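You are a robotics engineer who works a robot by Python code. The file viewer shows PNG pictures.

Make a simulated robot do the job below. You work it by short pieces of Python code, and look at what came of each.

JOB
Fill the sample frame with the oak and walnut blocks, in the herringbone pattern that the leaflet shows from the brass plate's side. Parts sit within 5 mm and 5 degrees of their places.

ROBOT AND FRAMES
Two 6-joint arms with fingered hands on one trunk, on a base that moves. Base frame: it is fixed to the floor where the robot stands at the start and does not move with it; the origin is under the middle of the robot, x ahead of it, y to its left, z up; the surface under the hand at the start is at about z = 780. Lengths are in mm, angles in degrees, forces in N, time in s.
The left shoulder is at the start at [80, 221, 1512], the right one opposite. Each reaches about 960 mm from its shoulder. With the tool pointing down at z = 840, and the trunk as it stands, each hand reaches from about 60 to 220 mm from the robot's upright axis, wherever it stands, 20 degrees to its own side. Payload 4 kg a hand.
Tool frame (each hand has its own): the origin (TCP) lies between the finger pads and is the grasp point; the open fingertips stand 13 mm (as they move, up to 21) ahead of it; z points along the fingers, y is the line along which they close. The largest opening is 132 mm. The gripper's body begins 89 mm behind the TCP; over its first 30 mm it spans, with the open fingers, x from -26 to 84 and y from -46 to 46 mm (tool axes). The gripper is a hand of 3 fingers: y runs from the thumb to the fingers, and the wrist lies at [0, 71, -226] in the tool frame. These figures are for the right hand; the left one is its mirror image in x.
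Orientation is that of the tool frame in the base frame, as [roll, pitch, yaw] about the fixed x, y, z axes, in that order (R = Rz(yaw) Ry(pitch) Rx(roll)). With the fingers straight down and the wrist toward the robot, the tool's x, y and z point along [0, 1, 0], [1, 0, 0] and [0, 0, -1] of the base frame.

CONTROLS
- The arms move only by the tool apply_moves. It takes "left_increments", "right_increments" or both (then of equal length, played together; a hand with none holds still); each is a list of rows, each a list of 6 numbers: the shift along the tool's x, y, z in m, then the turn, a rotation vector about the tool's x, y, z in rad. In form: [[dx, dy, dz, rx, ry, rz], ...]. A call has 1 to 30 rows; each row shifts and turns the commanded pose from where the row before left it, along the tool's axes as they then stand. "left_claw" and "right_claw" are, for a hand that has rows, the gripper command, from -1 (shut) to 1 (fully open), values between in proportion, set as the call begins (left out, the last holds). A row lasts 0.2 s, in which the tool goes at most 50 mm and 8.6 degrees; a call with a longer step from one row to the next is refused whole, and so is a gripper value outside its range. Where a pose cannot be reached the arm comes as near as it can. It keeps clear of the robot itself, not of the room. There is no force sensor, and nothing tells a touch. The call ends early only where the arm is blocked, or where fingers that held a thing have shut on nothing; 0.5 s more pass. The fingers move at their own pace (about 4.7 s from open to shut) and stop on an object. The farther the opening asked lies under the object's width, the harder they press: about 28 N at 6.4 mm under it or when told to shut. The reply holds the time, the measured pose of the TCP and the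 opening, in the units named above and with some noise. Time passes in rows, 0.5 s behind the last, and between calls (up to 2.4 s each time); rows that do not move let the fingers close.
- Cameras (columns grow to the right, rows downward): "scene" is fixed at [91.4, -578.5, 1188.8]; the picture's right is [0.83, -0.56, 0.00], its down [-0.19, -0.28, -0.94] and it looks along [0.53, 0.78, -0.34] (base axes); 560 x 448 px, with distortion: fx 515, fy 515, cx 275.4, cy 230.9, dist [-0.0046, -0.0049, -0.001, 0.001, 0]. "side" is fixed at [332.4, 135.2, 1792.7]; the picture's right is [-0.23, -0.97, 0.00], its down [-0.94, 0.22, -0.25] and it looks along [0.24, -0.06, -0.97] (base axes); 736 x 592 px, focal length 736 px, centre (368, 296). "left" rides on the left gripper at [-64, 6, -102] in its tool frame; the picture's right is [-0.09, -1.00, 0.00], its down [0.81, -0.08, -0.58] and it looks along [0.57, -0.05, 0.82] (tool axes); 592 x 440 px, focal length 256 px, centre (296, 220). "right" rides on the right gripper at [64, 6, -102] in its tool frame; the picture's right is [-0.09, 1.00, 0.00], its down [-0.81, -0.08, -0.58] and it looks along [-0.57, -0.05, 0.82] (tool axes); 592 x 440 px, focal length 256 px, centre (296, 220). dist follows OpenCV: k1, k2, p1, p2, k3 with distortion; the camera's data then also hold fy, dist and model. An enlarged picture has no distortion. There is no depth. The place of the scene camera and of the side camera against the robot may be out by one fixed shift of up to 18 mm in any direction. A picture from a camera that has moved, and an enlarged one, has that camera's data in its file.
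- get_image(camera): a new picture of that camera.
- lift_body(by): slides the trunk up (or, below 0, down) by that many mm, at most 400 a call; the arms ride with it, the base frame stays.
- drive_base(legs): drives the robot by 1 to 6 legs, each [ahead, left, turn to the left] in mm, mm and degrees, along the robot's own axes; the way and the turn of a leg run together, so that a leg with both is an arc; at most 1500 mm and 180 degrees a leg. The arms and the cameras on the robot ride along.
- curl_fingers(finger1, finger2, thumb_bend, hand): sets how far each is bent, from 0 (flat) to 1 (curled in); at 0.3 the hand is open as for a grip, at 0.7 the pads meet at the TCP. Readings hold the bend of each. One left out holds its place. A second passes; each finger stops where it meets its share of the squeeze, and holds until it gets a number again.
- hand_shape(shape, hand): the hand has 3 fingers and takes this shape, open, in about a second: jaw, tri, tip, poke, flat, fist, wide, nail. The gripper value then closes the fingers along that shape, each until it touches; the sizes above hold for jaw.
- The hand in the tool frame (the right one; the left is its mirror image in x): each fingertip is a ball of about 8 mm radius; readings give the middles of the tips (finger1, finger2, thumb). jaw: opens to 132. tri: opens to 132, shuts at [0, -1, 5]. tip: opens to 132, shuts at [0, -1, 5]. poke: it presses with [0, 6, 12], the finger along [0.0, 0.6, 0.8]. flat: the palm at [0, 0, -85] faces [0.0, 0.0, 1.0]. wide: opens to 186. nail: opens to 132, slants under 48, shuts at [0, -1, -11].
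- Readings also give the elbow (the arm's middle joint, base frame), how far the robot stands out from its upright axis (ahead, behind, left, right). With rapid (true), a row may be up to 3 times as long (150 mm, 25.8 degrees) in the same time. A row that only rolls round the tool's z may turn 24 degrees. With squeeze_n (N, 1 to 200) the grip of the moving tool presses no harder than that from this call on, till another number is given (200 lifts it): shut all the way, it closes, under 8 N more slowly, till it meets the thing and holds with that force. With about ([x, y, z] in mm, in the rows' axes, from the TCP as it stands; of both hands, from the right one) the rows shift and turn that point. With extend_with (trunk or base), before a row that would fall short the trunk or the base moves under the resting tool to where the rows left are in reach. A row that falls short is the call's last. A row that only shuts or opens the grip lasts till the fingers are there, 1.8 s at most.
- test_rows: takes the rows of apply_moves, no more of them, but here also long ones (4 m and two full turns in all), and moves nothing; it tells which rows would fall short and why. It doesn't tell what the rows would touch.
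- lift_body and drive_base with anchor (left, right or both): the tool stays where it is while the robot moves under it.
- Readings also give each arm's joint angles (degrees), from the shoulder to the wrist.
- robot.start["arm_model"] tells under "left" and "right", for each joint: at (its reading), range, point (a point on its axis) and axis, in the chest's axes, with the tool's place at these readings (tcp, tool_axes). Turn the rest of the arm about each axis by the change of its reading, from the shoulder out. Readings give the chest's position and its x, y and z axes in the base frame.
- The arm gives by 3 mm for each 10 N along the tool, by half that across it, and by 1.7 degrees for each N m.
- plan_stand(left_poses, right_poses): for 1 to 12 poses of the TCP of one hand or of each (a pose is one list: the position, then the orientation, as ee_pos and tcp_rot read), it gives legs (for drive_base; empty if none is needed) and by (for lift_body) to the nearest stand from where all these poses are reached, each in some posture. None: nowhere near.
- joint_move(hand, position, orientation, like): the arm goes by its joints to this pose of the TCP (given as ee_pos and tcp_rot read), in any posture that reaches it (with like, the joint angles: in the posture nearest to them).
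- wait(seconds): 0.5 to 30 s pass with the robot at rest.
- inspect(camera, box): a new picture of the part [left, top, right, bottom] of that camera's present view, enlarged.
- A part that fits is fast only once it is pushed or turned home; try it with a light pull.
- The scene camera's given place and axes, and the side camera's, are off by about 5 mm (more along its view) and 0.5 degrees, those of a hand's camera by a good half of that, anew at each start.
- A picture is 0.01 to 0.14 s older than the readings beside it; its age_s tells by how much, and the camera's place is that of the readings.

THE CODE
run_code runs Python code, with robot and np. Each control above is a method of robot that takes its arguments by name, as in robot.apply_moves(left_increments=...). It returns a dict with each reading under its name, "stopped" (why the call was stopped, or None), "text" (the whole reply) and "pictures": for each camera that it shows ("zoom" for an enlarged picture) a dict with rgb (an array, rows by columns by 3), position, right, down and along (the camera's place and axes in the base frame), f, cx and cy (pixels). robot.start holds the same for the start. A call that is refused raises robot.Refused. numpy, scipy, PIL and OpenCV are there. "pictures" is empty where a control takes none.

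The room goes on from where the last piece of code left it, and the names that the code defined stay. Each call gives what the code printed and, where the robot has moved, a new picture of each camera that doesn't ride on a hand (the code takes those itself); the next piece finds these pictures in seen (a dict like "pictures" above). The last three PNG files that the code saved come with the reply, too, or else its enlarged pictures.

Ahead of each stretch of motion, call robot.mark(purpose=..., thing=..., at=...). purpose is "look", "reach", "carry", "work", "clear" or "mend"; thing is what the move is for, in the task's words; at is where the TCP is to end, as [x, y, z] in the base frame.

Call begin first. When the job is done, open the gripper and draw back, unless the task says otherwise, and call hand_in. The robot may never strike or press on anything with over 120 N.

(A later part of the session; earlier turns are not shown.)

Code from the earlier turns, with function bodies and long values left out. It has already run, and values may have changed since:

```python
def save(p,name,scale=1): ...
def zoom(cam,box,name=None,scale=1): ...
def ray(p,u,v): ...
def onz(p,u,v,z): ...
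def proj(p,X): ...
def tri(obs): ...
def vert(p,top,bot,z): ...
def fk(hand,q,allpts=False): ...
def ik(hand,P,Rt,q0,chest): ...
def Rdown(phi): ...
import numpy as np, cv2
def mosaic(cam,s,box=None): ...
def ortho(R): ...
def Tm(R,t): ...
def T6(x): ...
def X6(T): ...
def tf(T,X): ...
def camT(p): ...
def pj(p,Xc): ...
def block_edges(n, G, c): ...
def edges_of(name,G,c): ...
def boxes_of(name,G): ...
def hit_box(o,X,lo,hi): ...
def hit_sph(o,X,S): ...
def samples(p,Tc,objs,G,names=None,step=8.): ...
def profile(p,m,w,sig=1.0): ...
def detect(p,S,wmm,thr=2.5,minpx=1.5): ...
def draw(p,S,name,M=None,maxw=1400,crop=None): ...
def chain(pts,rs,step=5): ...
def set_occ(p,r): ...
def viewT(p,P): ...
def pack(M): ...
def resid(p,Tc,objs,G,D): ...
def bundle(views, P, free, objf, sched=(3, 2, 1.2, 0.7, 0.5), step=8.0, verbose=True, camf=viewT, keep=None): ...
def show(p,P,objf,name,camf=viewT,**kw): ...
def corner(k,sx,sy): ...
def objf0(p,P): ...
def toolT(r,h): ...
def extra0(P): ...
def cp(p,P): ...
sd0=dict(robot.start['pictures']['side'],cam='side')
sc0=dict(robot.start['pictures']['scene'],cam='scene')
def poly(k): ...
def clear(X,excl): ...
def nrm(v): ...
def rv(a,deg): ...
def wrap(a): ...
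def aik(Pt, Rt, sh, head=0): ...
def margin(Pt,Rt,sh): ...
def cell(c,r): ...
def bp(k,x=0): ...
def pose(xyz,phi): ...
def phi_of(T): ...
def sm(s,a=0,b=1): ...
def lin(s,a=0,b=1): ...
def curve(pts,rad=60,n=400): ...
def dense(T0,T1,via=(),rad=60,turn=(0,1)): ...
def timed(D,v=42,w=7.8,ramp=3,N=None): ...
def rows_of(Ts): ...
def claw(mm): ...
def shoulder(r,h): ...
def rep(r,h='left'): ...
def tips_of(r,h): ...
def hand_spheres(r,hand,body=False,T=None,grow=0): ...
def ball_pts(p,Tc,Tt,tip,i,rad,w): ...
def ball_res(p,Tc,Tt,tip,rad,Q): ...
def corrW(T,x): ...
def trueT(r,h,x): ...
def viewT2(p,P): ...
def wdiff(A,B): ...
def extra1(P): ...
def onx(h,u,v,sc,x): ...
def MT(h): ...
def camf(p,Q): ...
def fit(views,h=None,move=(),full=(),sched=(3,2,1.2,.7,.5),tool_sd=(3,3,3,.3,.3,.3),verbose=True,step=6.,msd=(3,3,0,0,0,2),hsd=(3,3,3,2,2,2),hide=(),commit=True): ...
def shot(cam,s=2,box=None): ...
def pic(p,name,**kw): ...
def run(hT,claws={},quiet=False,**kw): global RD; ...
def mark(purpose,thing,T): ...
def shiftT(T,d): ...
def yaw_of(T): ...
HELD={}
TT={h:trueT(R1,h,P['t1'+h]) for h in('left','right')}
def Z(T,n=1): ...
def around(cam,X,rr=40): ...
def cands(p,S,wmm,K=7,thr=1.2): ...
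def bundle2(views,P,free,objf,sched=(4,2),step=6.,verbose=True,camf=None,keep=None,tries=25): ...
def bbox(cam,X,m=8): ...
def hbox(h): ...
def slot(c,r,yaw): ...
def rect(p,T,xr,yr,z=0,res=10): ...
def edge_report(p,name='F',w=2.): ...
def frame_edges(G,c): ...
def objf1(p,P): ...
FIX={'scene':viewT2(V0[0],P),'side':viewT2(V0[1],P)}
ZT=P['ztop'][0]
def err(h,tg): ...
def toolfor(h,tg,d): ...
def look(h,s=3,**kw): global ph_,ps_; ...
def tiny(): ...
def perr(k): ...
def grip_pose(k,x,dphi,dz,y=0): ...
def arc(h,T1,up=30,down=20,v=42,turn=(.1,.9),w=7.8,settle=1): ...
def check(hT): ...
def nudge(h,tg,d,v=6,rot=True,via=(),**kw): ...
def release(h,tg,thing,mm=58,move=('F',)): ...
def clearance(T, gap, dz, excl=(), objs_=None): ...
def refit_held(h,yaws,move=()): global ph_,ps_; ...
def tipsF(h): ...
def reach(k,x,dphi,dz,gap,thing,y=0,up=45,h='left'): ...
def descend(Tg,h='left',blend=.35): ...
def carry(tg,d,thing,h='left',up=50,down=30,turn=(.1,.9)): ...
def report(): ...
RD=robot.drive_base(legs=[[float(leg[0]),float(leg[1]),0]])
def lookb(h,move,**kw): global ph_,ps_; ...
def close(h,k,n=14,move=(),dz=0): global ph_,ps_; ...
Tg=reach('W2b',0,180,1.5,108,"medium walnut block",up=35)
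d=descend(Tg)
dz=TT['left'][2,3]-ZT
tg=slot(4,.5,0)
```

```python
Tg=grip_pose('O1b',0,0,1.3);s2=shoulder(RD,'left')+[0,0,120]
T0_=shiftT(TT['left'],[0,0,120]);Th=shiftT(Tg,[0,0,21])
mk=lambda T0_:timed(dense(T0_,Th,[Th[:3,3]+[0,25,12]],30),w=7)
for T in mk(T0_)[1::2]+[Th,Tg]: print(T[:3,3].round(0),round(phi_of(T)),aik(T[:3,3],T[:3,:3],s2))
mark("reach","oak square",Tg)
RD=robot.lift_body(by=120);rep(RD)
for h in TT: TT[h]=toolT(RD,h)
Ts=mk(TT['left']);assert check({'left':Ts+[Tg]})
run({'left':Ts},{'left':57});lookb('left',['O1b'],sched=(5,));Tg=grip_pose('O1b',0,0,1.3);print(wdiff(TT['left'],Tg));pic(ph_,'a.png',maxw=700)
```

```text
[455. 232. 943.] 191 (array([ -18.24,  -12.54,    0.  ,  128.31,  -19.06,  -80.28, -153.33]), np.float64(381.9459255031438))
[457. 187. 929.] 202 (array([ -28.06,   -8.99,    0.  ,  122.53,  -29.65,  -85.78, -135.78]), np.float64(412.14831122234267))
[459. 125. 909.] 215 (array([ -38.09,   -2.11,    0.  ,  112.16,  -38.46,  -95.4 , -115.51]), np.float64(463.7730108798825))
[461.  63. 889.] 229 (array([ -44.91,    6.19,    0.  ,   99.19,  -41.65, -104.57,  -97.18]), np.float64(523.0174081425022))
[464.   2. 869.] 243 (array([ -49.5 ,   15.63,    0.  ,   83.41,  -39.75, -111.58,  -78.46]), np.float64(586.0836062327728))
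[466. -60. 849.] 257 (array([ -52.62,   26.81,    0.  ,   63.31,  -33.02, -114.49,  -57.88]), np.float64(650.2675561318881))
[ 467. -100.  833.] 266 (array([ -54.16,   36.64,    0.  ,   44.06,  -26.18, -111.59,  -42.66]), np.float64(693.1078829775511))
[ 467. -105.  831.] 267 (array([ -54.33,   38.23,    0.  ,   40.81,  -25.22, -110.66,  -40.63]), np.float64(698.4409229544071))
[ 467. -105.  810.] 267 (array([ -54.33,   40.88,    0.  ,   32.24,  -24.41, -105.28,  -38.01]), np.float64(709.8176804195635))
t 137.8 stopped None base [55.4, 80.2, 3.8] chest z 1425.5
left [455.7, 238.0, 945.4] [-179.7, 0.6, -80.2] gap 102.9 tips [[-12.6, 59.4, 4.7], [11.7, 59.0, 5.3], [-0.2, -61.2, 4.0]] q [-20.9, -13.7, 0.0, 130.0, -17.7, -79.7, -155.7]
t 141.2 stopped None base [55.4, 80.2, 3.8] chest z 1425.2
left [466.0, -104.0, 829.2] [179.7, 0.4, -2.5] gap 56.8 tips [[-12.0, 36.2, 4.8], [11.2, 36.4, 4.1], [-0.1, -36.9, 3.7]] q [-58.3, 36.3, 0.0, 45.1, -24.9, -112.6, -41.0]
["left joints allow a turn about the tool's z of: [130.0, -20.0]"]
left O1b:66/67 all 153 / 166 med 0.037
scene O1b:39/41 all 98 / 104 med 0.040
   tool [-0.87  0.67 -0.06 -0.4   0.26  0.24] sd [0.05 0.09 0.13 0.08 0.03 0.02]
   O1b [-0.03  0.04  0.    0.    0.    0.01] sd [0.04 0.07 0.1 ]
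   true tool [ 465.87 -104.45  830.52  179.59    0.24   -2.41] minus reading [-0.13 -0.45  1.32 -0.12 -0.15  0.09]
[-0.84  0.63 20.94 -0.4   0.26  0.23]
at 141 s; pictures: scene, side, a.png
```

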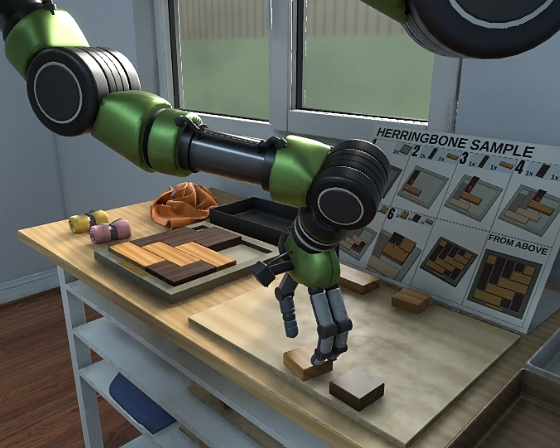

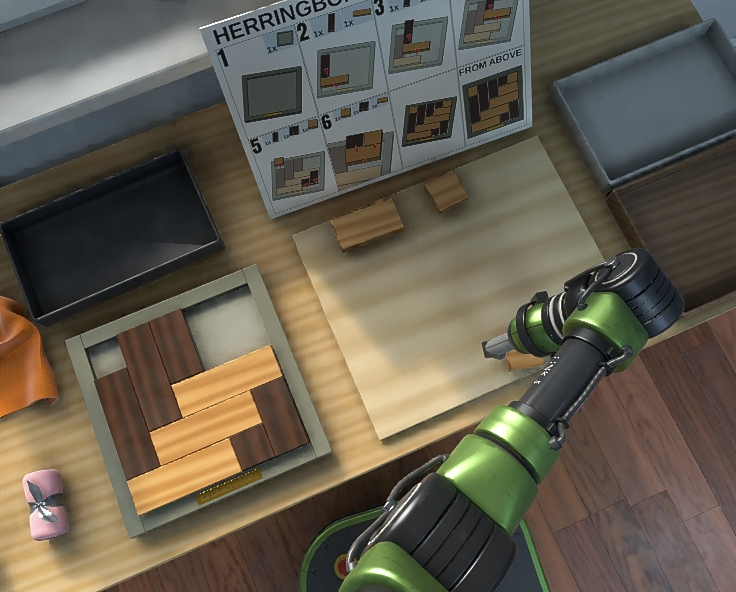

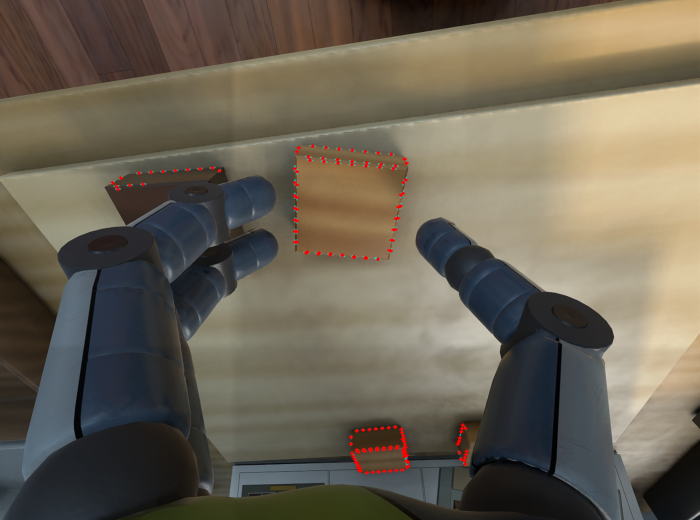

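```python
d=descend(shiftT(Tg,[0,0,-.3]),blend=0);dz=TT['left'][2,3]-ZT;print(dz)
assert np.abs(d[:2]).max()<3
close('left','O1b',12,dz=(1.0-dz) if (dz<0.1 or dz>1.9) else 0);pic(ph_,'a.png',maxw=600)
tg=slot(0,4,-90);T1=toolfor('left',tg,[3,3,25]);a=TT['left'][:3,3]
D=dense(TT['left'],T1,[a+[0,0,42],T1[:3,3]+[0,0,22]],[28,20],(.3,.9));S=np.linspace(0,1,len(D));s2=shoulder(RD,'left')
for T,s_ in zip(D,S):
    u=nrm(np.r_[(T[:3,3]-s2)[:2],0]);T[:3,:3]=rv(np.cross(u,[0,0,1]),17*sm(s_,-.02,.25)*(1-sm(s_,.42,.88))*(s_>0))@T[:3,:3]
Ts=timed(D)
for T in Ts[1::2]: print(T[:3,3].round(0),aik(T[:3,3],T[:3,:3],s2))
print(check({'left':Ts}))
```

```text
at grip [-0.28 -0.41  1.66  0.16  0.07  0.23]
2.6571904307637624
t 144.3 stopped None base [55.4, 80.2, 3.8] chest z 1425.2
left [467.8, -106.4, 809.9] [-179.8, 0.1, -2.5] gap 43.1 tips [[-11.5, 30.0, 4.4], [12.4, 29.3, 4.9], [0.1, -30.3, 4.0]] q [-58.5, 39.4, 0.0, 35.8, -24.3, -107.3, -38.2]
["left joints allow a turn about the tool's z of: [130.0, -210.0]"]
left  all 106 / 125 med 0.045
scene  all 74 / 74 med 0.039
   tool [ 0.23 -0.82  0.2   0.03  0.05  0.01] sd [0.08 0.17 0.17 0.11 0.04 0.04]
   held [ 0.88 -0.51  0.2   0.17  0.19 -0.44] sd [0.07 0.08 0.17 0.19 0.3  0.15]
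   true tool [ 466.65 -106.31  809.49 -179.81    0.13   -2.4 ] minus reading [-1.15  0.09 -0.41 -0.01  0.03  0.1 ]
in hand [  -0.24    0.46    0.79 -179.75   -0.03   90.67] [(47, 47), (27, 27)]
[ 467. -106.  819.] (array([ -54.49,   37.97,    0.  ,   39.61,  -24.77, -109.01,  -39.31]), np.float64(700.2752510866391))
[475. -69. 852.] (array([ -51.92,   24.27,    0.  ,   68.86,  -28.29, -115.26,  -45.67]), np.float64(634.4521572483941))
[492.  11. 853.] (array([ -45.5 ,   10.48,    0.  ,   88.42,  -32.12, -109.61,  -50.24]), np.float64(567.1825974799289))
[510.  92. 854.] (array([ -37.31,    4.7 ,    0.  ,   95.43,  -35.62, -106.95,  -57.31]), np.float64(538.993670814745))
[527. 172. 855.] (array([ -27.56,    2.08,    0.  ,   98.45,  -38.15, -104.74,  -64.36]), np.float64(526.1931528701116))
[545. 253. 856.] (array([ -16.45,    4.53,    0.  ,   95.97,  -39.82, -105.06,  -74.48]), np.float64(536.7364942436919))
[562. 333. 857.] (array([  -5.2 ,    9.57,    0.  ,   89.94,  -40.55, -104.47,  -84.43]), np.float64(561.2575017177489))
[579. 414. 858.] (array([   5.02,   14.28,    0.  ,   83.81,  -40.49, -100.15,  -91.26]), np.float64(584.6007988211661))
[589. 460. 844.] (array([ 10.28,  16.89,   0.  ,  77.73, -40.11, -94.12, -93.01]), np.float64(606.1083261990198))
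True
at 144 s; pictures: scene, side, a.png
```

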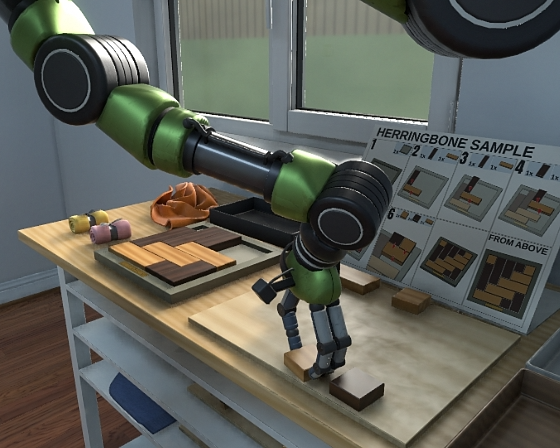

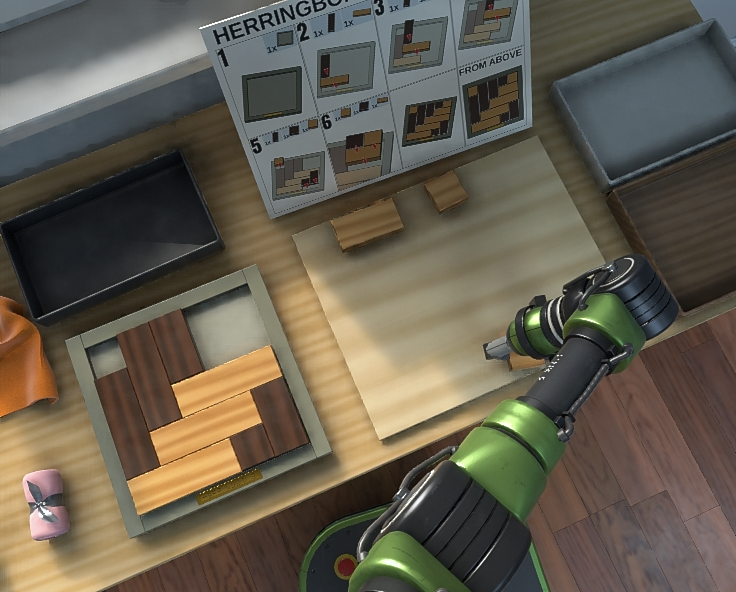

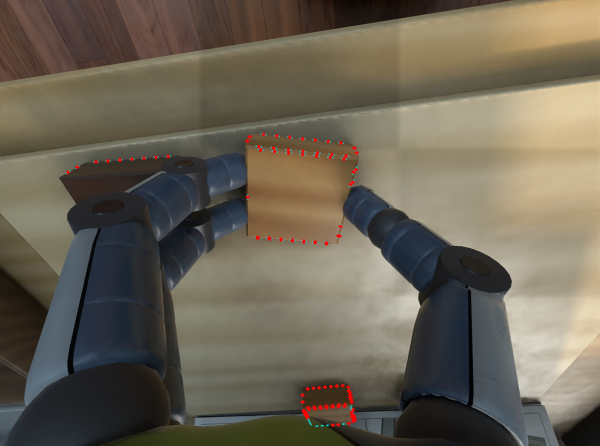

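```python
D=dense(TT['left'],T1,[a+[0,0,42],T1[:3,3]+[0,0,22]],[28,20],(.3,.9))
for T,s_ in zip(D,S):
    u=nrm(np.r_[(T[:3,3]-s2)[:2],0]);T[:3,:3]=rv(np.cross(u,[0,0,1]),16*sm(s_,0,.15)*(1-sm(s_,.42,.88)))@T[:3,:3]
Ts=timed(D);print([round(aik(T[:3,3],T[:3,:3],s2)[0][5]) for T in Ts]);assert check({'left':Ts})
mark("carry","oak square",toolfor('left',tg,[0,0,13]))
run({'left':Ts});look('left',sched=(5,),move=['F','W3a','W3b','W2a']);print('err',err('left',tg),X6(HELD['left'][1]));report();print(tipsF('left'));pic(ph_,'a.png',maxw=700)
```

```text
[-106, -109, -114, -114, -111, -111, -109, -108, -106, -105, -105, -105, -105, -105, -103, -100, -97, -94, -93]
t 149.0 stopped None base [55.4, 80.2, 3.8] chest z 1425.1
left [593.2, 462.3, 836.8] [179.9, -0.1, 10.1] gap 42.6 tips [[-11.5, 30.0, 4.4], [12.4, 29.3, 4.9], [0.1, -30.3, 4.0]] q [6.7, 16.5, 0.0, 77.4, -39.8, -92.7, -92.6]
["left joints allow a turn about the tool's z of: [70.0, -40.0]"]
left F:20/21 W3a:35/38 W3b:38/39 W2a:38/38 all 178 / 183 med 0.031
scene F:142/149 W3a:66/67 W3b:60/67 W2a:62/79 all 660 / 722 med 0.036
   tool [ 2.73  3.04 -1.08 -0.2  -0.34 -0.57] sd [0.09 0.07 0.13 0.07 0.09 0.04]
   F [ 0.03 -0.01  0.    0.    0.   -0.01] sd [0.04 0.05 0.02]
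   W3a [-0.03  0.01  0.    0.    0.   -0.03] sd [0.06 0.05 0.05]
   W3b [-0.1   0.14  0.    0.    0.    0.03] sd [0.08 0.05 0.06]
   W2a [-0.02  0.01  0.    0.    0.    0.03] sd [0.07 0.05 0.06]
   held [-0.1  -0.   -0.14  0.15  0.23  0.06] sd [0.07 0.06 0.1  0.14 0.3  0.15]
   true tool [592.18 463.27 835.83 179.71  -0.04  10.05] minus reading [-1.02  0.97 -0.97 -0.2   0.02 -0.05]
err [ 6.21  5.62 23.79 -0.03 -0.44 -0.52] [  -0.24    0.37    0.93 -179.6    -0.26   90.61]
    O3a [-0.48  0.43 -0.01 -0.05  0.03  0.01]
    W3a [-0.44  0.65  0.    0.02 -0.04 -0.14]
    W3b [ 0.15  1.    0.08  0.   -0.04 -0.09]
    O3b [-0.25  0.75  0.05  0.02 -0.03  0.31]
    W2a [ 0.72  1.27  0.05 -0.03 -0.    0.05]
    O3c [-0.39  0.82  0.06 -0.05  0.02 -0.05]
    W1a [ 0.5   0.64  0.03 -0.02 -0.    0.42]
    W2b [-0.23  1.06  0.08 -0.01  0.   -0.17]
[[ 90.97  71.99  19.86]
 [114.87  72.73  19.88]
 [102.46 132.31  20.56]]
at 149 s; pictures: scene, side, a.png
```

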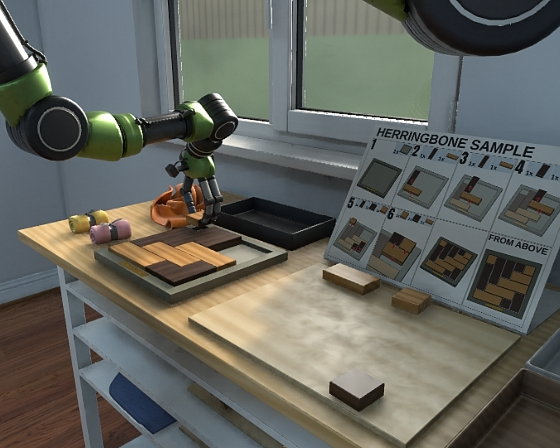

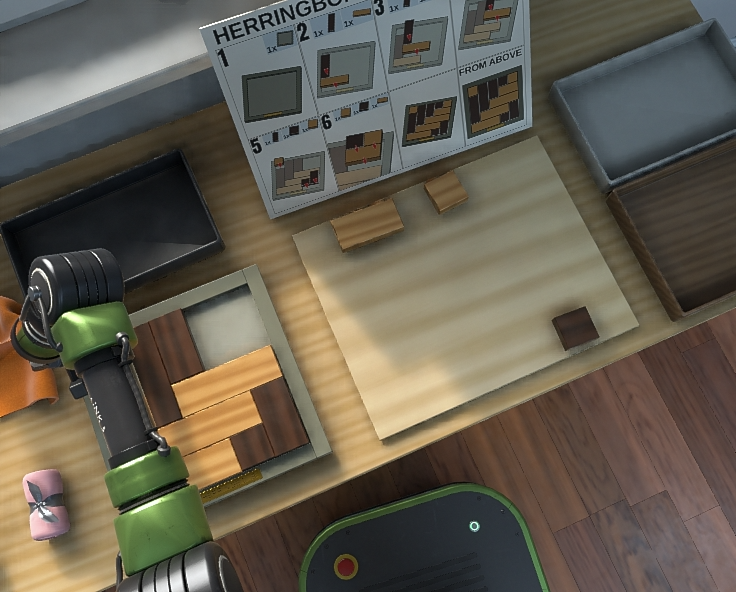

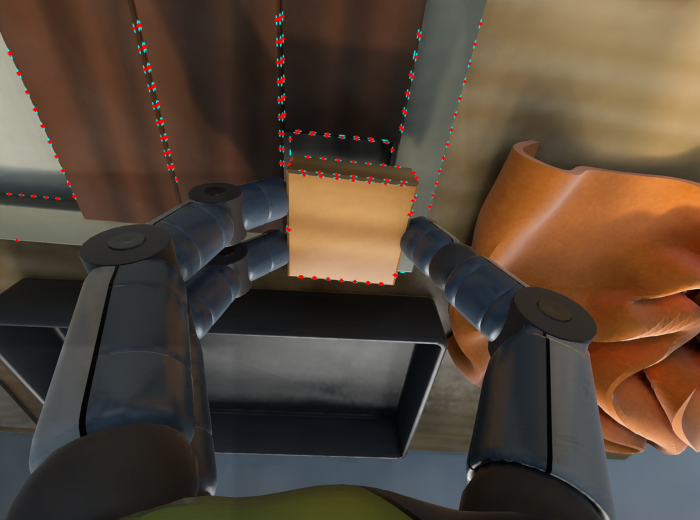

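```python
MV=dict(move=['F','W3a','W3b','W2a'],msd=(.5,.5,0,0,0,.3))
e=nudge('left',tg,[1.6,2.4,15.6],v=5);print(tipsF('left'))
e=nudge('left',tg,[-0.3,-0.5,13.7],v=2,**MV);print(tipsF('left'));report();tiny()
```

```text
t 150.2 aim [1.6, 2.4, 15.6] err [ 1.61  1.03 16.5   0.4   0.27  0.05] move err [ 0.21 -1.3   1.    0.12  0.18 -0.04] slip [ 0.05  0.02 -0.1  -0.11  0.26  0.09] F [-0.   -0.01  0.  ] q [6.1, 16.4, 0.0, 76.3, -40.0, -93.0, -91.5]
[[ 86.55  67.37  12.69]
 [110.44  68.31  12.46]
 [ 97.55 127.79  13.46]]
t 151.2 aim [-0.3, -0.5, 13.7] err [ 0.02 -0.33 13.81  0.02 -0.64 -0.11] move err [ 0.29  0.12  0.13 -0.04 -0.22  0.02] slip [-0.11  0.02 -0.02  0.43  0.1  -0.13] F [ 0. -0. -0.] q [6.2, 15.8, 0.0, 76.9, -39.5, -92.5, -91.1]
[[ 84.84  67.48  10.16]
 [108.85  66.81  10.14]
 [ 95.99 126.3   10.54]]
    O3a [-0.48  0.43 -0.01 -0.05  0.03  0.01]
    W3a [-0.33  0.65  0.    0.02 -0.04 -0.16]
    W3b [-0.04  0.45  0.08  0.   -0.04 -0.18]
    O3b [-0.25  0.75  0.05  0.02 -0.03  0.31]
    W2a [ 0.7   0.85  0.05 -0.03 -0.   -0.16]
    O3c [-0.39  0.82  0.06 -0.05  0.02 -0.05]
    W1a [ 0.5   0.64  0.03 -0.02 -0.    0.42]
    W2b [-0.23  1.06  0.08 -0.01  0.   -0.17]
at 151 s; pictures: scene, side, a.png
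```

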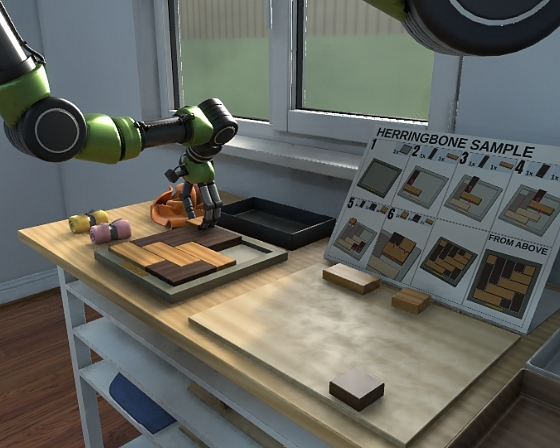

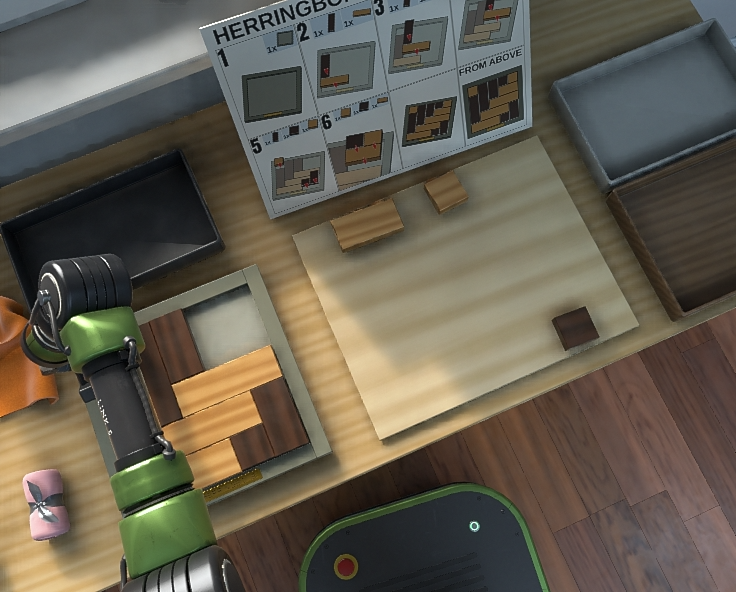

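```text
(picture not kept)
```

```python
release('left',tg,"oak square",mm=56,move=('F','W3a','W3b','W2a'));report();pic(ph_,'a.png',maxw=700)
s2=shoulder(RD,'left')
for n,T in [('W1b',grip_pose('W1b',0,-90,1)),('3,4',pose(tf(slot(3,4,0),[0,0,14]),280)),('3,4 hi',pose(tf(slot(3,4,0),[0,0,40]),280)),('O1a',grip_pose('O1a',0,-90,0))]:
    zs=[z for z in range(1100,1590,5) if margin(T[:3,3],T[:3,:3],np.r_[s2[:2],z])[0]>0];print(n,zs[:1],zs[-1:],aik(T[:3,3],T[:3,:3],s2))
```

```text
left F:28/29 W3a:41/43 W3b:43/46 W2a:29/32 O1b:56/56 all 197 / 206 med 0.018
scene F:135/140 W3a:67/67 W3b:57/59 W2a:61/79 O1b:15/15 all 651 / 694 med 0.035
   tool [ 0.1  -0.49 -0.29 -0.08 -0.09  0.01] sd [0.09 0.06 0.08 0.05 0.07 0.04]
   F [ 0.   -0.01  0.    0.    0.   -0.  ] sd [0.04 0.05 0.02]
   W3a [-0.04 -0.03  0.    0.    0.   -0.  ] sd [0.06 0.05 0.05]
   W3b [-0.01 -0.03  0.    0.    0.   -0.02] sd [0.08 0.05 0.05]
   W2a [-0.   -0.06  0.    0.    0.   -0.02] sd [0.07 0.05 0.06]
   O1b [-0.7   0.4   0.15 -0.07 -0.33  0.37] sd [0.08 0.07 0.07 0.17 0.15 0.13]
   true tool [587.17 455.79 825.68 179.32   0.01  10.51] minus reading [ 0.07  0.89  0.18  0.03 -0.09 -0.19]
placed O1b [-0.62  0.52  0.15 -0.13 -0.31  0.37] gap 55.3 t 152.4
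    O3a [-0.48  0.43 -0.01 -0.05  0.03  0.01]
    W3a [-0.38  0.63  0.    0.02 -0.04 -0.16]
    W3b [-0.05  0.41  0.08  0.   -0.04 -0.2 ]
    O3b [-0.25  0.75  0.05  0.02 -0.03  0.31]
    W2a [ 0.69  0.8   0.05 -0.03 -0.   -0.18]
    O3c [-0.39  0.82  0.06 -0.05  0.02 -0.05]
    W1a [ 0.5   0.64  0.03 -0.02 -0.    0.42]
    W2b [-0.23  1.06  0.08 -0.01  0.   -0.17]
    O1b [-0.62  0.52  0.15 -0.13 -0.31  0.37]
W1b [1100] [1460] (array([-59.84,  36.16,   0.  ,  41.15, -40.51, -65.96, -99.43]), np.float64(697.9081821291273))
3,4 [1315] [1555] (array([  -6.92,   20.06,    0.  ,   70.08,  -38.81, -101.06,  -77.12]), np.float64(630.7699513039905))
3,4 hi [1340] [1580] (array([  -6.92,   19.76,    0.  ,   74.86,  -39.45, -104.54,  -80.02]), np.float64(615.6965642662782))
O1a [1100] [1325] (None, np.float64(762.8388749492376))
at 152 s; pictures: scene, side, a.png
```

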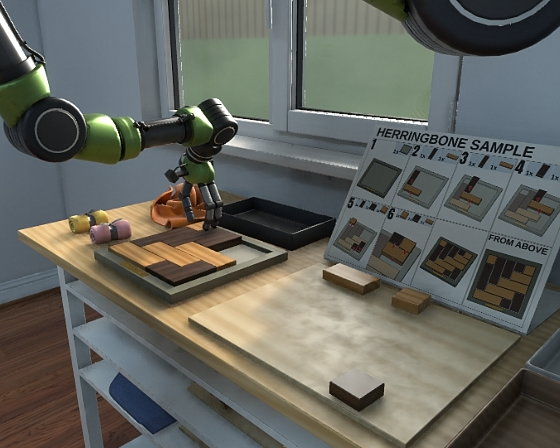

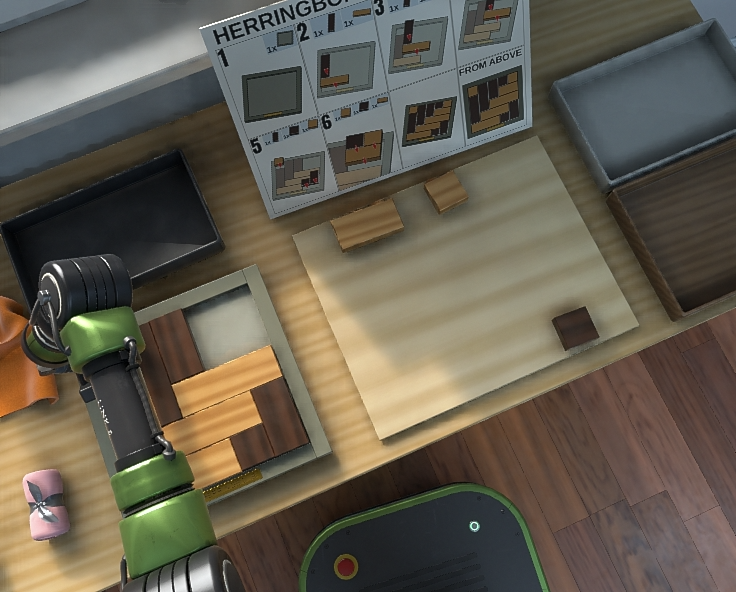

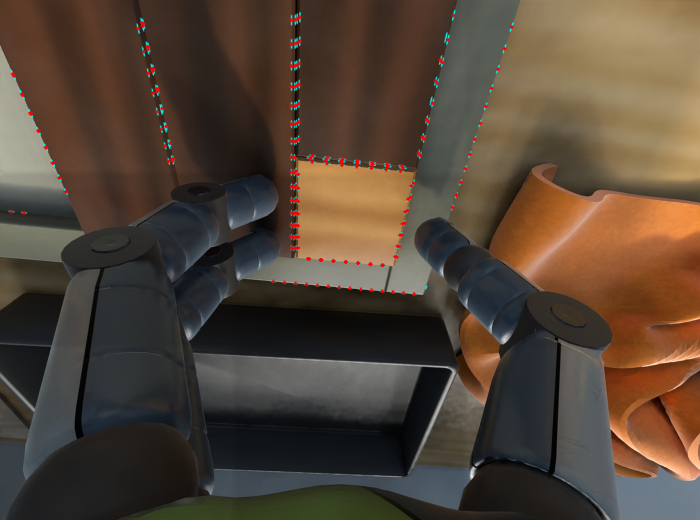

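```python
Tg=grip_pose('W1b',0,-90,1.2);Ts=arc('left',shiftT(Tg,[0,0,21]),30,25,turn=(.04,.85),settle=0)
print([tuple(aik(T[:3,3],T[:3,:3],s2)[0][[5,6]].round().astype(int).tolist()) for T in Ts[::2]]);assert check({'left':Ts+[Tg]})
mark("reach","walnut square",Tg);run({'left':Ts});lookb('left',['W1b'],sched=(5,));Tg=grip_pose('W1b',0,-90,1.2);print(wdiff(TT['left'],Tg),clearance(TT['left'],RD['left_finger_gap'],1))
d=descend(Tg,blend=0);dz=TT['left'][2,3]-ZT;print(dz)
assert np.abs(d[:2]).max()<3
close('left','W1b',12,dz=(1.2-dz) if (dz<0.1 or dz>1.9) else 0);pic(ph_,'a.png',maxw=600)
```

```text
[(-92, -91), (-96, -94), (-98, -95), (-97, -98), (-94, -102), (-90, -107), (-85, -111), (-80, -115), (-76, -116), (-74, -107), (-70, -103)]
t 156.8 stopped None base [55.4, 80.2, 3.8] chest z 1426.0
left [485.6, -186.5, 827.3] [179.7, 0.4, -82.3] gap 55.1 tips [[-11.6, 36.1, 6.0], [12.0, 35.7, 5.1], [-0.7, -36.9, 4.0]] q [-63.5, 34.9, 0.0, 47.0, -39.2, -69.6, -102.5]
["left joints allow a turn about the tool's z of: [50.0, -30.0]"]
left W1b:59/67 all 59 / 67 med 0.021
scene W1b:37/38 all 37 / 38 med 0.026
   tool [ 5.1  -1.13 -2.72  0.11  0.05  0.12] sd [0.12 0.1  0.14 0.17 0.22 0.17]
   W1b [-0.    0.03  0.    0.    0.   -0.11] sd [0.07 0.05 0.15]
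   true tool [ 485.94 -186.42  827.76  179.97    0.11  -82.41] minus reading [ 0.34  0.08  0.46 -0.25 -0.31 -0.11]
[ 5.1  -1.16 18.28  0.11  0.05  0.23] [[(-1.3, 'W1b'), (259.6, 'O1a')], [(-1.4, 'W1b'), (265.5, 'O1a')], [(8.7, 'W1b'), (190.6, 'O1a')]]
at grip [-0.99 -1.48  0.12  0.02  0.11  0.22]
1.3165381882747624
t 160.0 stopped None base [55.4, 80.2, 3.8] chest z 1426.0
left [479.2, -185.9, 810.4] [179.7, 0.3, -82.3] gap 43.4 tips [[-12.3, 28.4, 5.0], [12.0, 30.4, 4.7], [0.2, -30.1, 3.9]] q [-64.0, 35.3, 0.0, 43.4, -40.1, -67.3, -99.8]
["left joints allow a turn about the tool's z of: [50.0, -20.0]"]
left  all 44 / 46 med 0.018
scene  all 25 / 25 med 0.017
   tool [-0.4   0.53  0.52 -0.07 -0.    0.03] sd [1.32 1.2  1.28 0.21 0.23 0.22]
   held [-0.09 -1.37  0.7   0.65  0.34 -0.09] sd [0.07 0.08 0.16 0.29 0.19 0.16]
   true tool [ 479.44 -186.21  810.12  179.89   -0.03  -82.39] minus reading [ 0.24 -0.31 -0.28 -0.3  -0.23 -0.09]
in hand [  -1.43    0.19    0.62 -179.24   -0.31    0.31] [(44, 47), (25, 25)]
at 160 s; pictures: scene, side, a.png
```

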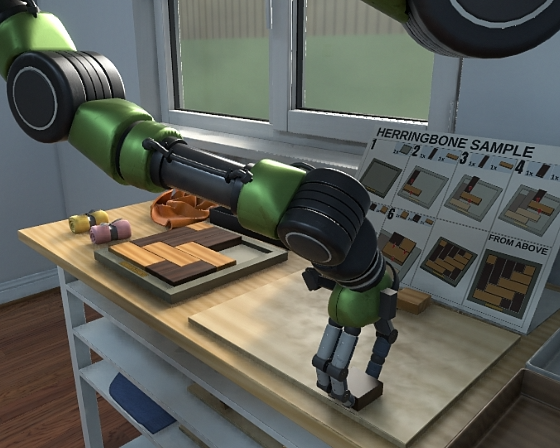

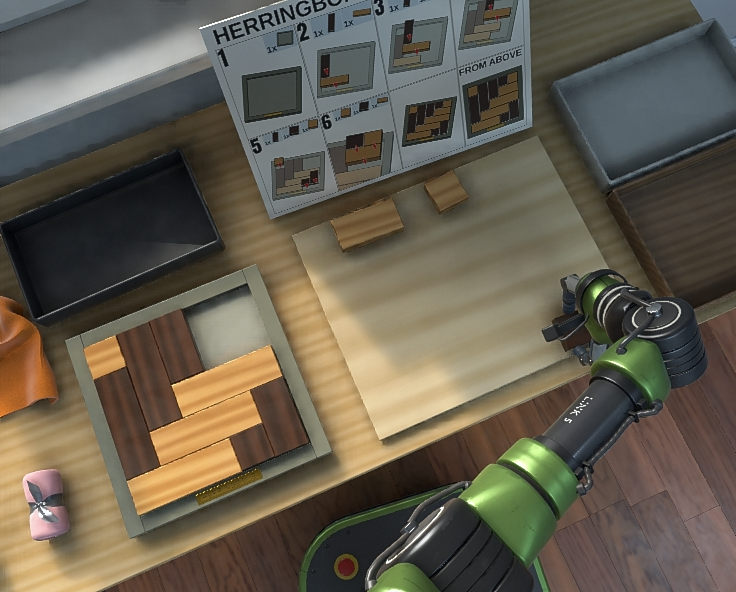

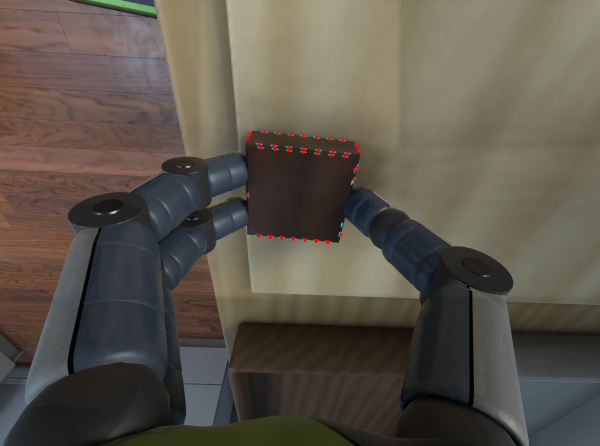

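```python
tg=slot(3,4,0);e=carry(tg,[3,-4,24],"walnut square",up=45,down=22,turn=(.3,.95));print(tipsF('left'))
e=nudge('left',tg,[0,-1.2,15.8],v=5);print(tipsF('left'))
zt=e[2]-(tipsF('left')[2,2]-9.9)
e=nudge('left',tg,[0.1,0.8,round(zt,1)],v=3,move=['F','W2a']);print(tipsF('left'));pic(ph_,'a.png',maxw=700)
```

```text
(array([  -6.5 ,   20.49,    0.  ,   71.15,  -38.32, -101.74,  -77.87]), np.float64(627.5000862814396))
t 164.6 stopped None base [55.4, 80.2, 3.8] chest z 1426.0
left [618.9, 311.0, 837.4] [179.2, -0.4, 10.1] gap 43.4 tips [[-12.3, 28.4, 5.0], [12.0, 30.4, 4.7], [0.2, -30.1, 3.9]] q [-10.5, 20.0, 0.0, 72.8, -38.3, -102.5, -78.2]
["left joints allow a turn about the tool's z of: [90.0, -20.0]"]
left F:31/31 all 249 / 265 med 0.048
scene F:125/133 all 667 / 718 med 0.036
   tool [ 1.73  0.96  1.88 -0.13 -0.12 -0.16] sd [0.06 0.04 0.07 0.03 0.06 0.03]
   F [-0.    0.01  0.    0.    0.    0.01] sd [0.04 0.05 0.02]
   held [ 0.    0.04 -0.04 -0.08 -0.25 -0.09] sd [0.06 0.05 0.08 0.2  0.13 0.14]
   true tool [618.52 312.34 837.62 179.1   -0.4   10.1 ] minus reading [-0.38  1.34  0.22 -0.1  -0.02 -0.01]
err [ 4.87 -3.31 25.84 -0.22 -0.35 -0.25] in hand [  -1.42    0.14    0.66 -179.32   -0.05    0.4 ]
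[[ 90.09 -79.68  21.87]
 [114.39 -81.62  22.07]
 [102.44 -21.14  22.03]]
t 165.8 aim [0, -1.2, 15.8] err [-0.17 -1.05 15.53  0.8   0.65  0.  ] move err [-0.22  0.15 -0.19  0.22  0.23 -0.23] slip [ 0.02 -0.04 -0.08  0.54  0.46  0.23] F [0.   0.02 0.04] q [-10.5, 19.5, 0.0, 71.8, -38.5, -101.7, -77.6]
[[ 84.95 -77.41  11.51]
 [109.25 -79.35  11.46]
 [ 97.31 -18.87  12.04]]
t 167.3 aim [0.1, 0.8, np.float64(13.4)] err [-0.68  1.45 13.71  0.16 -0.06  0.09] move err [-0.9   0.54  0.35  0.16 -0.11  0.03] slip [ 0.01 -0.04 -0.04  0.01  0.08  0.06] F [-0.    0.01  0.  ] q [-10.1, 18.7, 0.0, 72.7, -38.0, -100.8, -77.4]
[[ 84.5  -74.94   9.9 ]
 [108.8  -76.87  10.21]
 [ 96.83 -16.4    9.94]]
at 167 s; pictures: scene, side, a.png
```

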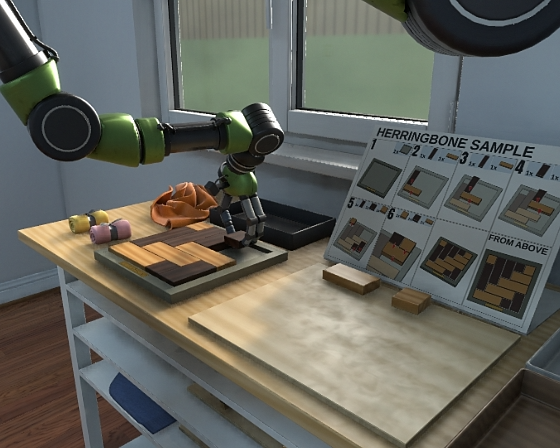

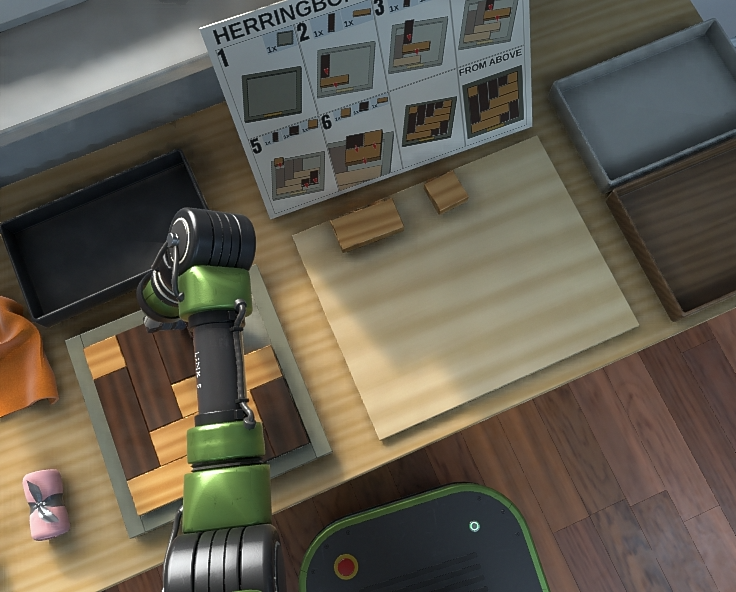

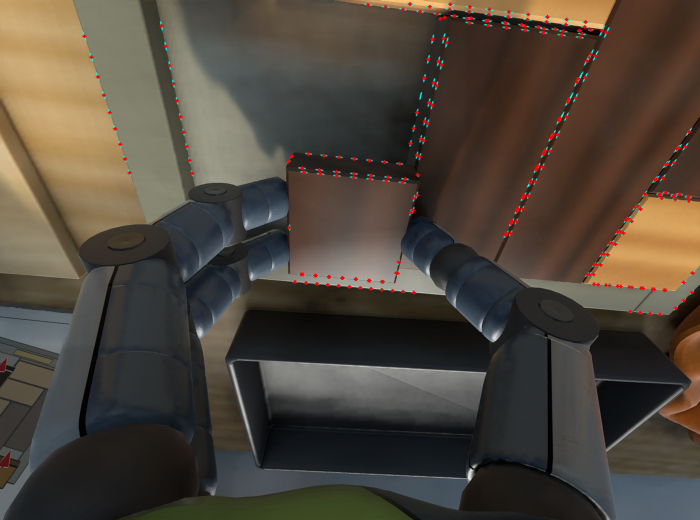

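```python
e=nudge('left',tg,[0.15,1.1,13.6],v=1,rot=False)
if -0.35<e[0]<0.75:
    release('left',tg,"walnut square",mm=58,move=('F','W2a'));report()
pic(ph_,'a.png',maxw=700)
```

```text
t 168.1 aim [0.15, 1.1, 13.6] err [-0.34  1.49 13.72  0.12  0.07  0.14] move err [-0.53  0.35  0.1   0.07  0.05  0.02] slip [-0.03 -0.05  0.01 -0.11  0.09  0.02] F [-0.  0. -0.] q [-10.0, 18.8, 0.0, 72.5, -38.0, -100.8, -77.4]
left F:40/40 W2a:79/81 W1b:65/67 all 290 / 295 med 0.048
scene F:116/122 W2a:47/55 W1b:43/45 all 672 / 714 med 0.035
   tool [ 0.94 -0.64  0.44  0.05 -0.01 -0.06] sd [0.05 0.04 0.05 0.03 0.05 0.03]
   F [-0.01 -0.02  0.    0.    0.   -0.01] sd [0.04 0.05 0.02]
   W2a [-0.03  0.09  0.    0.    0.    0.08] sd [0.04 0.04 0.05]
   W1b [-2.57  0.15 -0.01  0.21  0.06 -0.29] sd [0.05 0.05 0.05 0.12 0.12 0.11]
   true tool [613.46 315.66 826.05 179.04  -0.62  10.11] minus reading [-0.54  0.46  0.55 -0.07  0.06  0.01]
placed W1b [-2.5   0.59 -0.01  0.22  0.03 -0.29] gap 59.0 t 169.4
    O3a [-0.48  0.43 -0.01 -0.05  0.03  0.01]
    W3a [-0.38  0.63  0.    0.02 -0.04 -0.16]
    W3b [-0.05  0.41  0.08  0.   -0.04 -0.2 ]
    O3b [-0.25  0.75  0.05  0.02 -0.03  0.31]
    W2a [ 0.75  0.9   0.05 -0.03 -0.   -0.07]
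    O3c [-0.39  0.82  0.06 -0.05  0.02 -0.05]
    W1a [ 0.5   0.64  0.03 -0.02 -0.    0.42]
    W2b [-0.23  1.06  0.08 -0.01  0.   -0.17]
    O1b [-0.62  0.52  0.15 -0.13 -0.31  0.37]
    W1b [-2.5   0.59 -0.01  0.22  0.03 -0.29]
at 169 s; pictures: scene, side, a.png
```

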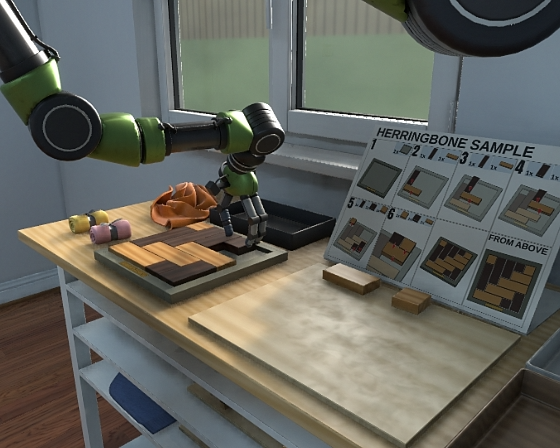

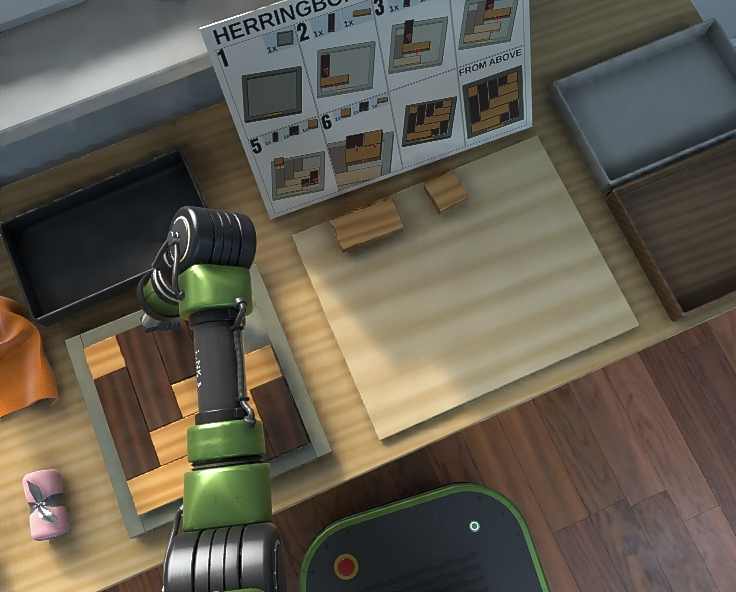

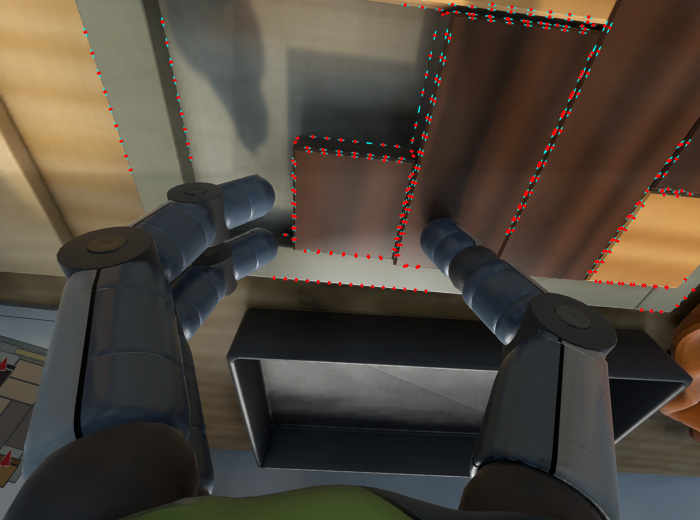

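```python
def cpF(p,cam):
    T=FIX[cam];q=dict(p);q.update(position=T[:3,3],right=T[:3,0],down=T[:3,1],along=T[:3,2]);return q
a_=cpF(sd0,'side');b_=cpF(sc0,'scene')
L=np.array([tri([(a_,272,219),(b_,324,257)])[0],tri([(a_,200,28),(b_,376,116)])[0],tri([(a_,531,127),(b_,528,332)])[0]]);n_=nrm(np.cross(L[1]-L[0],L[2]-L[0]));n_*=-np.sign(n_[0]);print(L,n_)
for k in ('O1a','O2'):
    Sph=hand_spheres(RD,'left',T=grip_pose(k,0,-90,0));print(k,((Sph[:,:3]-L[0])@n_-Sph[:,3]).min(),(tf(grip_pose(k,0,-90,0),[[-84,-46,-89],[0,-46,-89]])-L[0])@n_)
Tg=grip_pose('O1a',0,-90,1.2);T1=shiftT(Tg,[0,0,115+24])
Ts=timed(dense(TT['left'],T1,[TT['left'][:3,3]+[0,0,35]],22,(.05,1.)));print(len(Ts),check({'left':Ts+[shiftT(Tg,[0,0,115])]}))
print([round(((hand_spheres(RD,'left',T=T)[:,:3]-L[0])@n_).min()) for T in Ts])
```

```text
[[ 741.74  195.62  785.61]
 [ 882.54  214.   1062.33]
 [ 798.79 -217.38  787.42]] [-0.88 -0.12  0.46]
O1a 12.832790796583947 [70.87 61.63]
O2 18.536136332527608 [67.87 67.34]
16 True
[103, 108, 118, 122, 122, 117, 112, 107, 103, 99, 96, 93, 91, 89, 89, 88]
at 169 s; pictures: scene, side
```

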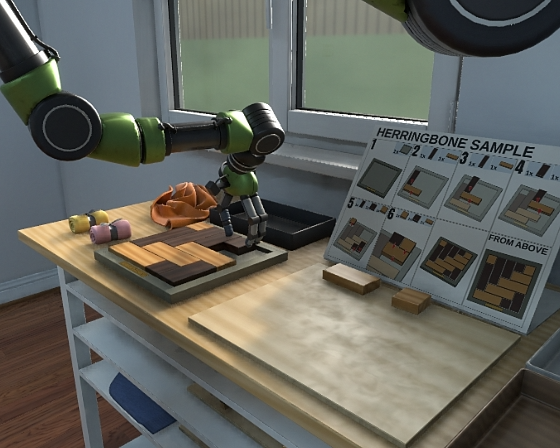

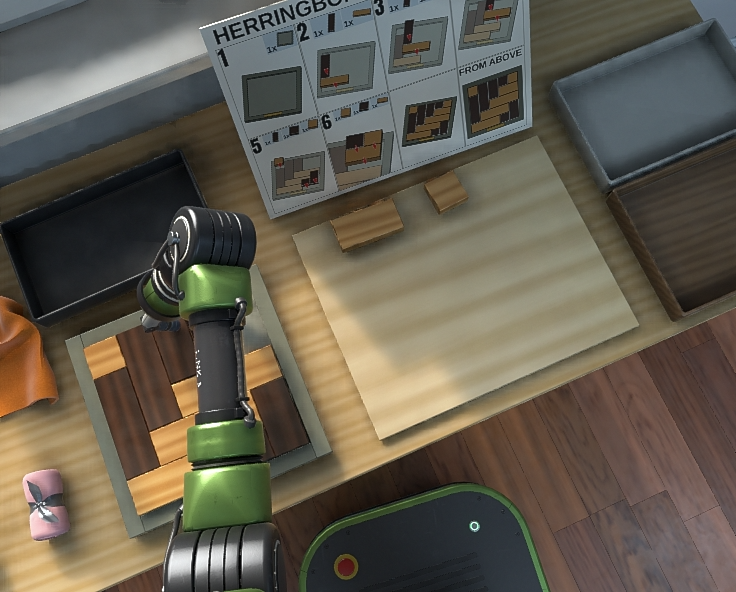

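```python
mark("reach","oak square",Tg);run({'left':Ts})
assert np.abs(wdiff(toolT(RD,'left'),T1)[:3]).max()<7
RD=robot.lift_body(by=-115);rep(RD)
for h in TT: TT[h]=toolT(RD,h)
lookb('left',['O1a'],sched=(5,));Tg=grip_pose('O1a',0,-90,1.2);print(wdiff(TT['left'],Tg),clearance(TT['left'],RD['left_finger_gap'],1))
d=descend(Tg,blend=0);dz=TT['left'][2,3]-ZT;print(dz)
assert np.abs(d[:2]).max()<3
close('left','O1a',12,dz=(1.0-dz) if (dz<-0.3 or dz>1.9) else 0);pic(ph_,'a.png',maxw=600)
```

```text
t 173.1 stopped None base [55.4, 80.2, 3.8] chest z 1426.0
left [719.5, -61.2, 948.5] [179.9, -0.3, -74.9] gap 57.9 tips [[-11.9, 37.2, 4.7], [12.8, 36.9, 5.2], [0.1, -37.9, 3.8]] q [-39.7, 48.6, 0.0, 42.8, -32.8, -67.1, -122.2]
["left joints allow a turn about the tool's z of: [40.0, -20.0]"]
t 175.2 stopped None base [55.4, 80.2, 3.8] chest z 1312.6
left [719.7, -59.6, 834.7] [179.9, -0.3, -74.9] gap 57.9 tips [[-11.9, 37.2, 4.7], [12.8, 36.9, 5.2], [0.1, -37.9, 3.8]] q [-39.6, 48.5, 0.0, 43.1, -32.8, -67.2, -122.4]
left O1a:60/67 all 65 / 72 med 0.028
scene O1a:51/52 all 91 / 95 med 0.065
   tool [ 0.38  0.48  0.55  0.04 -0.03  0.05] sd [0.15 0.12 0.14 0.16 0.22 0.13]
   O1a [ 0.01 -0.17  0.    0.    0.   -0.04] sd [0.07 0.06 0.13]
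   true tool [720.08 -59.12 835.25 179.94  -0.27 -74.85] minus reading [ 0.38  0.48  0.55  0.04 -0.03  0.05]
[ 1.64  1.76 25.77 -0.28 -0.01  0.35] [[(3.0, 'O1a'), (60.8, 'O2')], [(2.8, 'O1a'), (84.4, 'O2')], [(7.2, 'O1a'), (65.7, 'O2')]]
at grip [-0.73 -0.86 -0.98 -0.1  -0.01 -0.08]
0.216846112572739
t 177.6 stopped None base [55.4, 80.2, 3.8] chest z 1312.5
left [717.2, -62.8, 807.6] [179.9, 0.0, -75.5] gap 42.7 tips [[-12.4, 28.7, 4.6], [11.6, 28.6, 5.4], [-0.5, -29.8, 3.7]] q [-39.9, 49.6, 0.0, 36.5, -34.0, -62.6, -119.4]
["left joints allow a turn about the tool's z of: [40.0, -10.0]"]
left  all 48 / 48 med 0.023
scene  all 58 / 60 med 0.093
   tool [ 0.57  0.02 -0.21  0.03  0.04  0.01] sd [1.67 1.29 1.03 0.22 0.23 0.21]
   held [-0.27 -1.1   0.54  0.32  0.13  0.08] sd [0.09 0.07 0.18 0.33 0.21 0.17]
   true tool [718.29 -61.72 808.29 179.96  -0.05 -75.27] minus reading [ 1.09  1.08  0.69 -0.04 -0.07  0.23]
in hand [  -0.91    0.18   -0.32 -179.67   -0.22   -0.17] [(48, 48), (24, 25)]
at 178 s; pictures: scene, side, a.png
```

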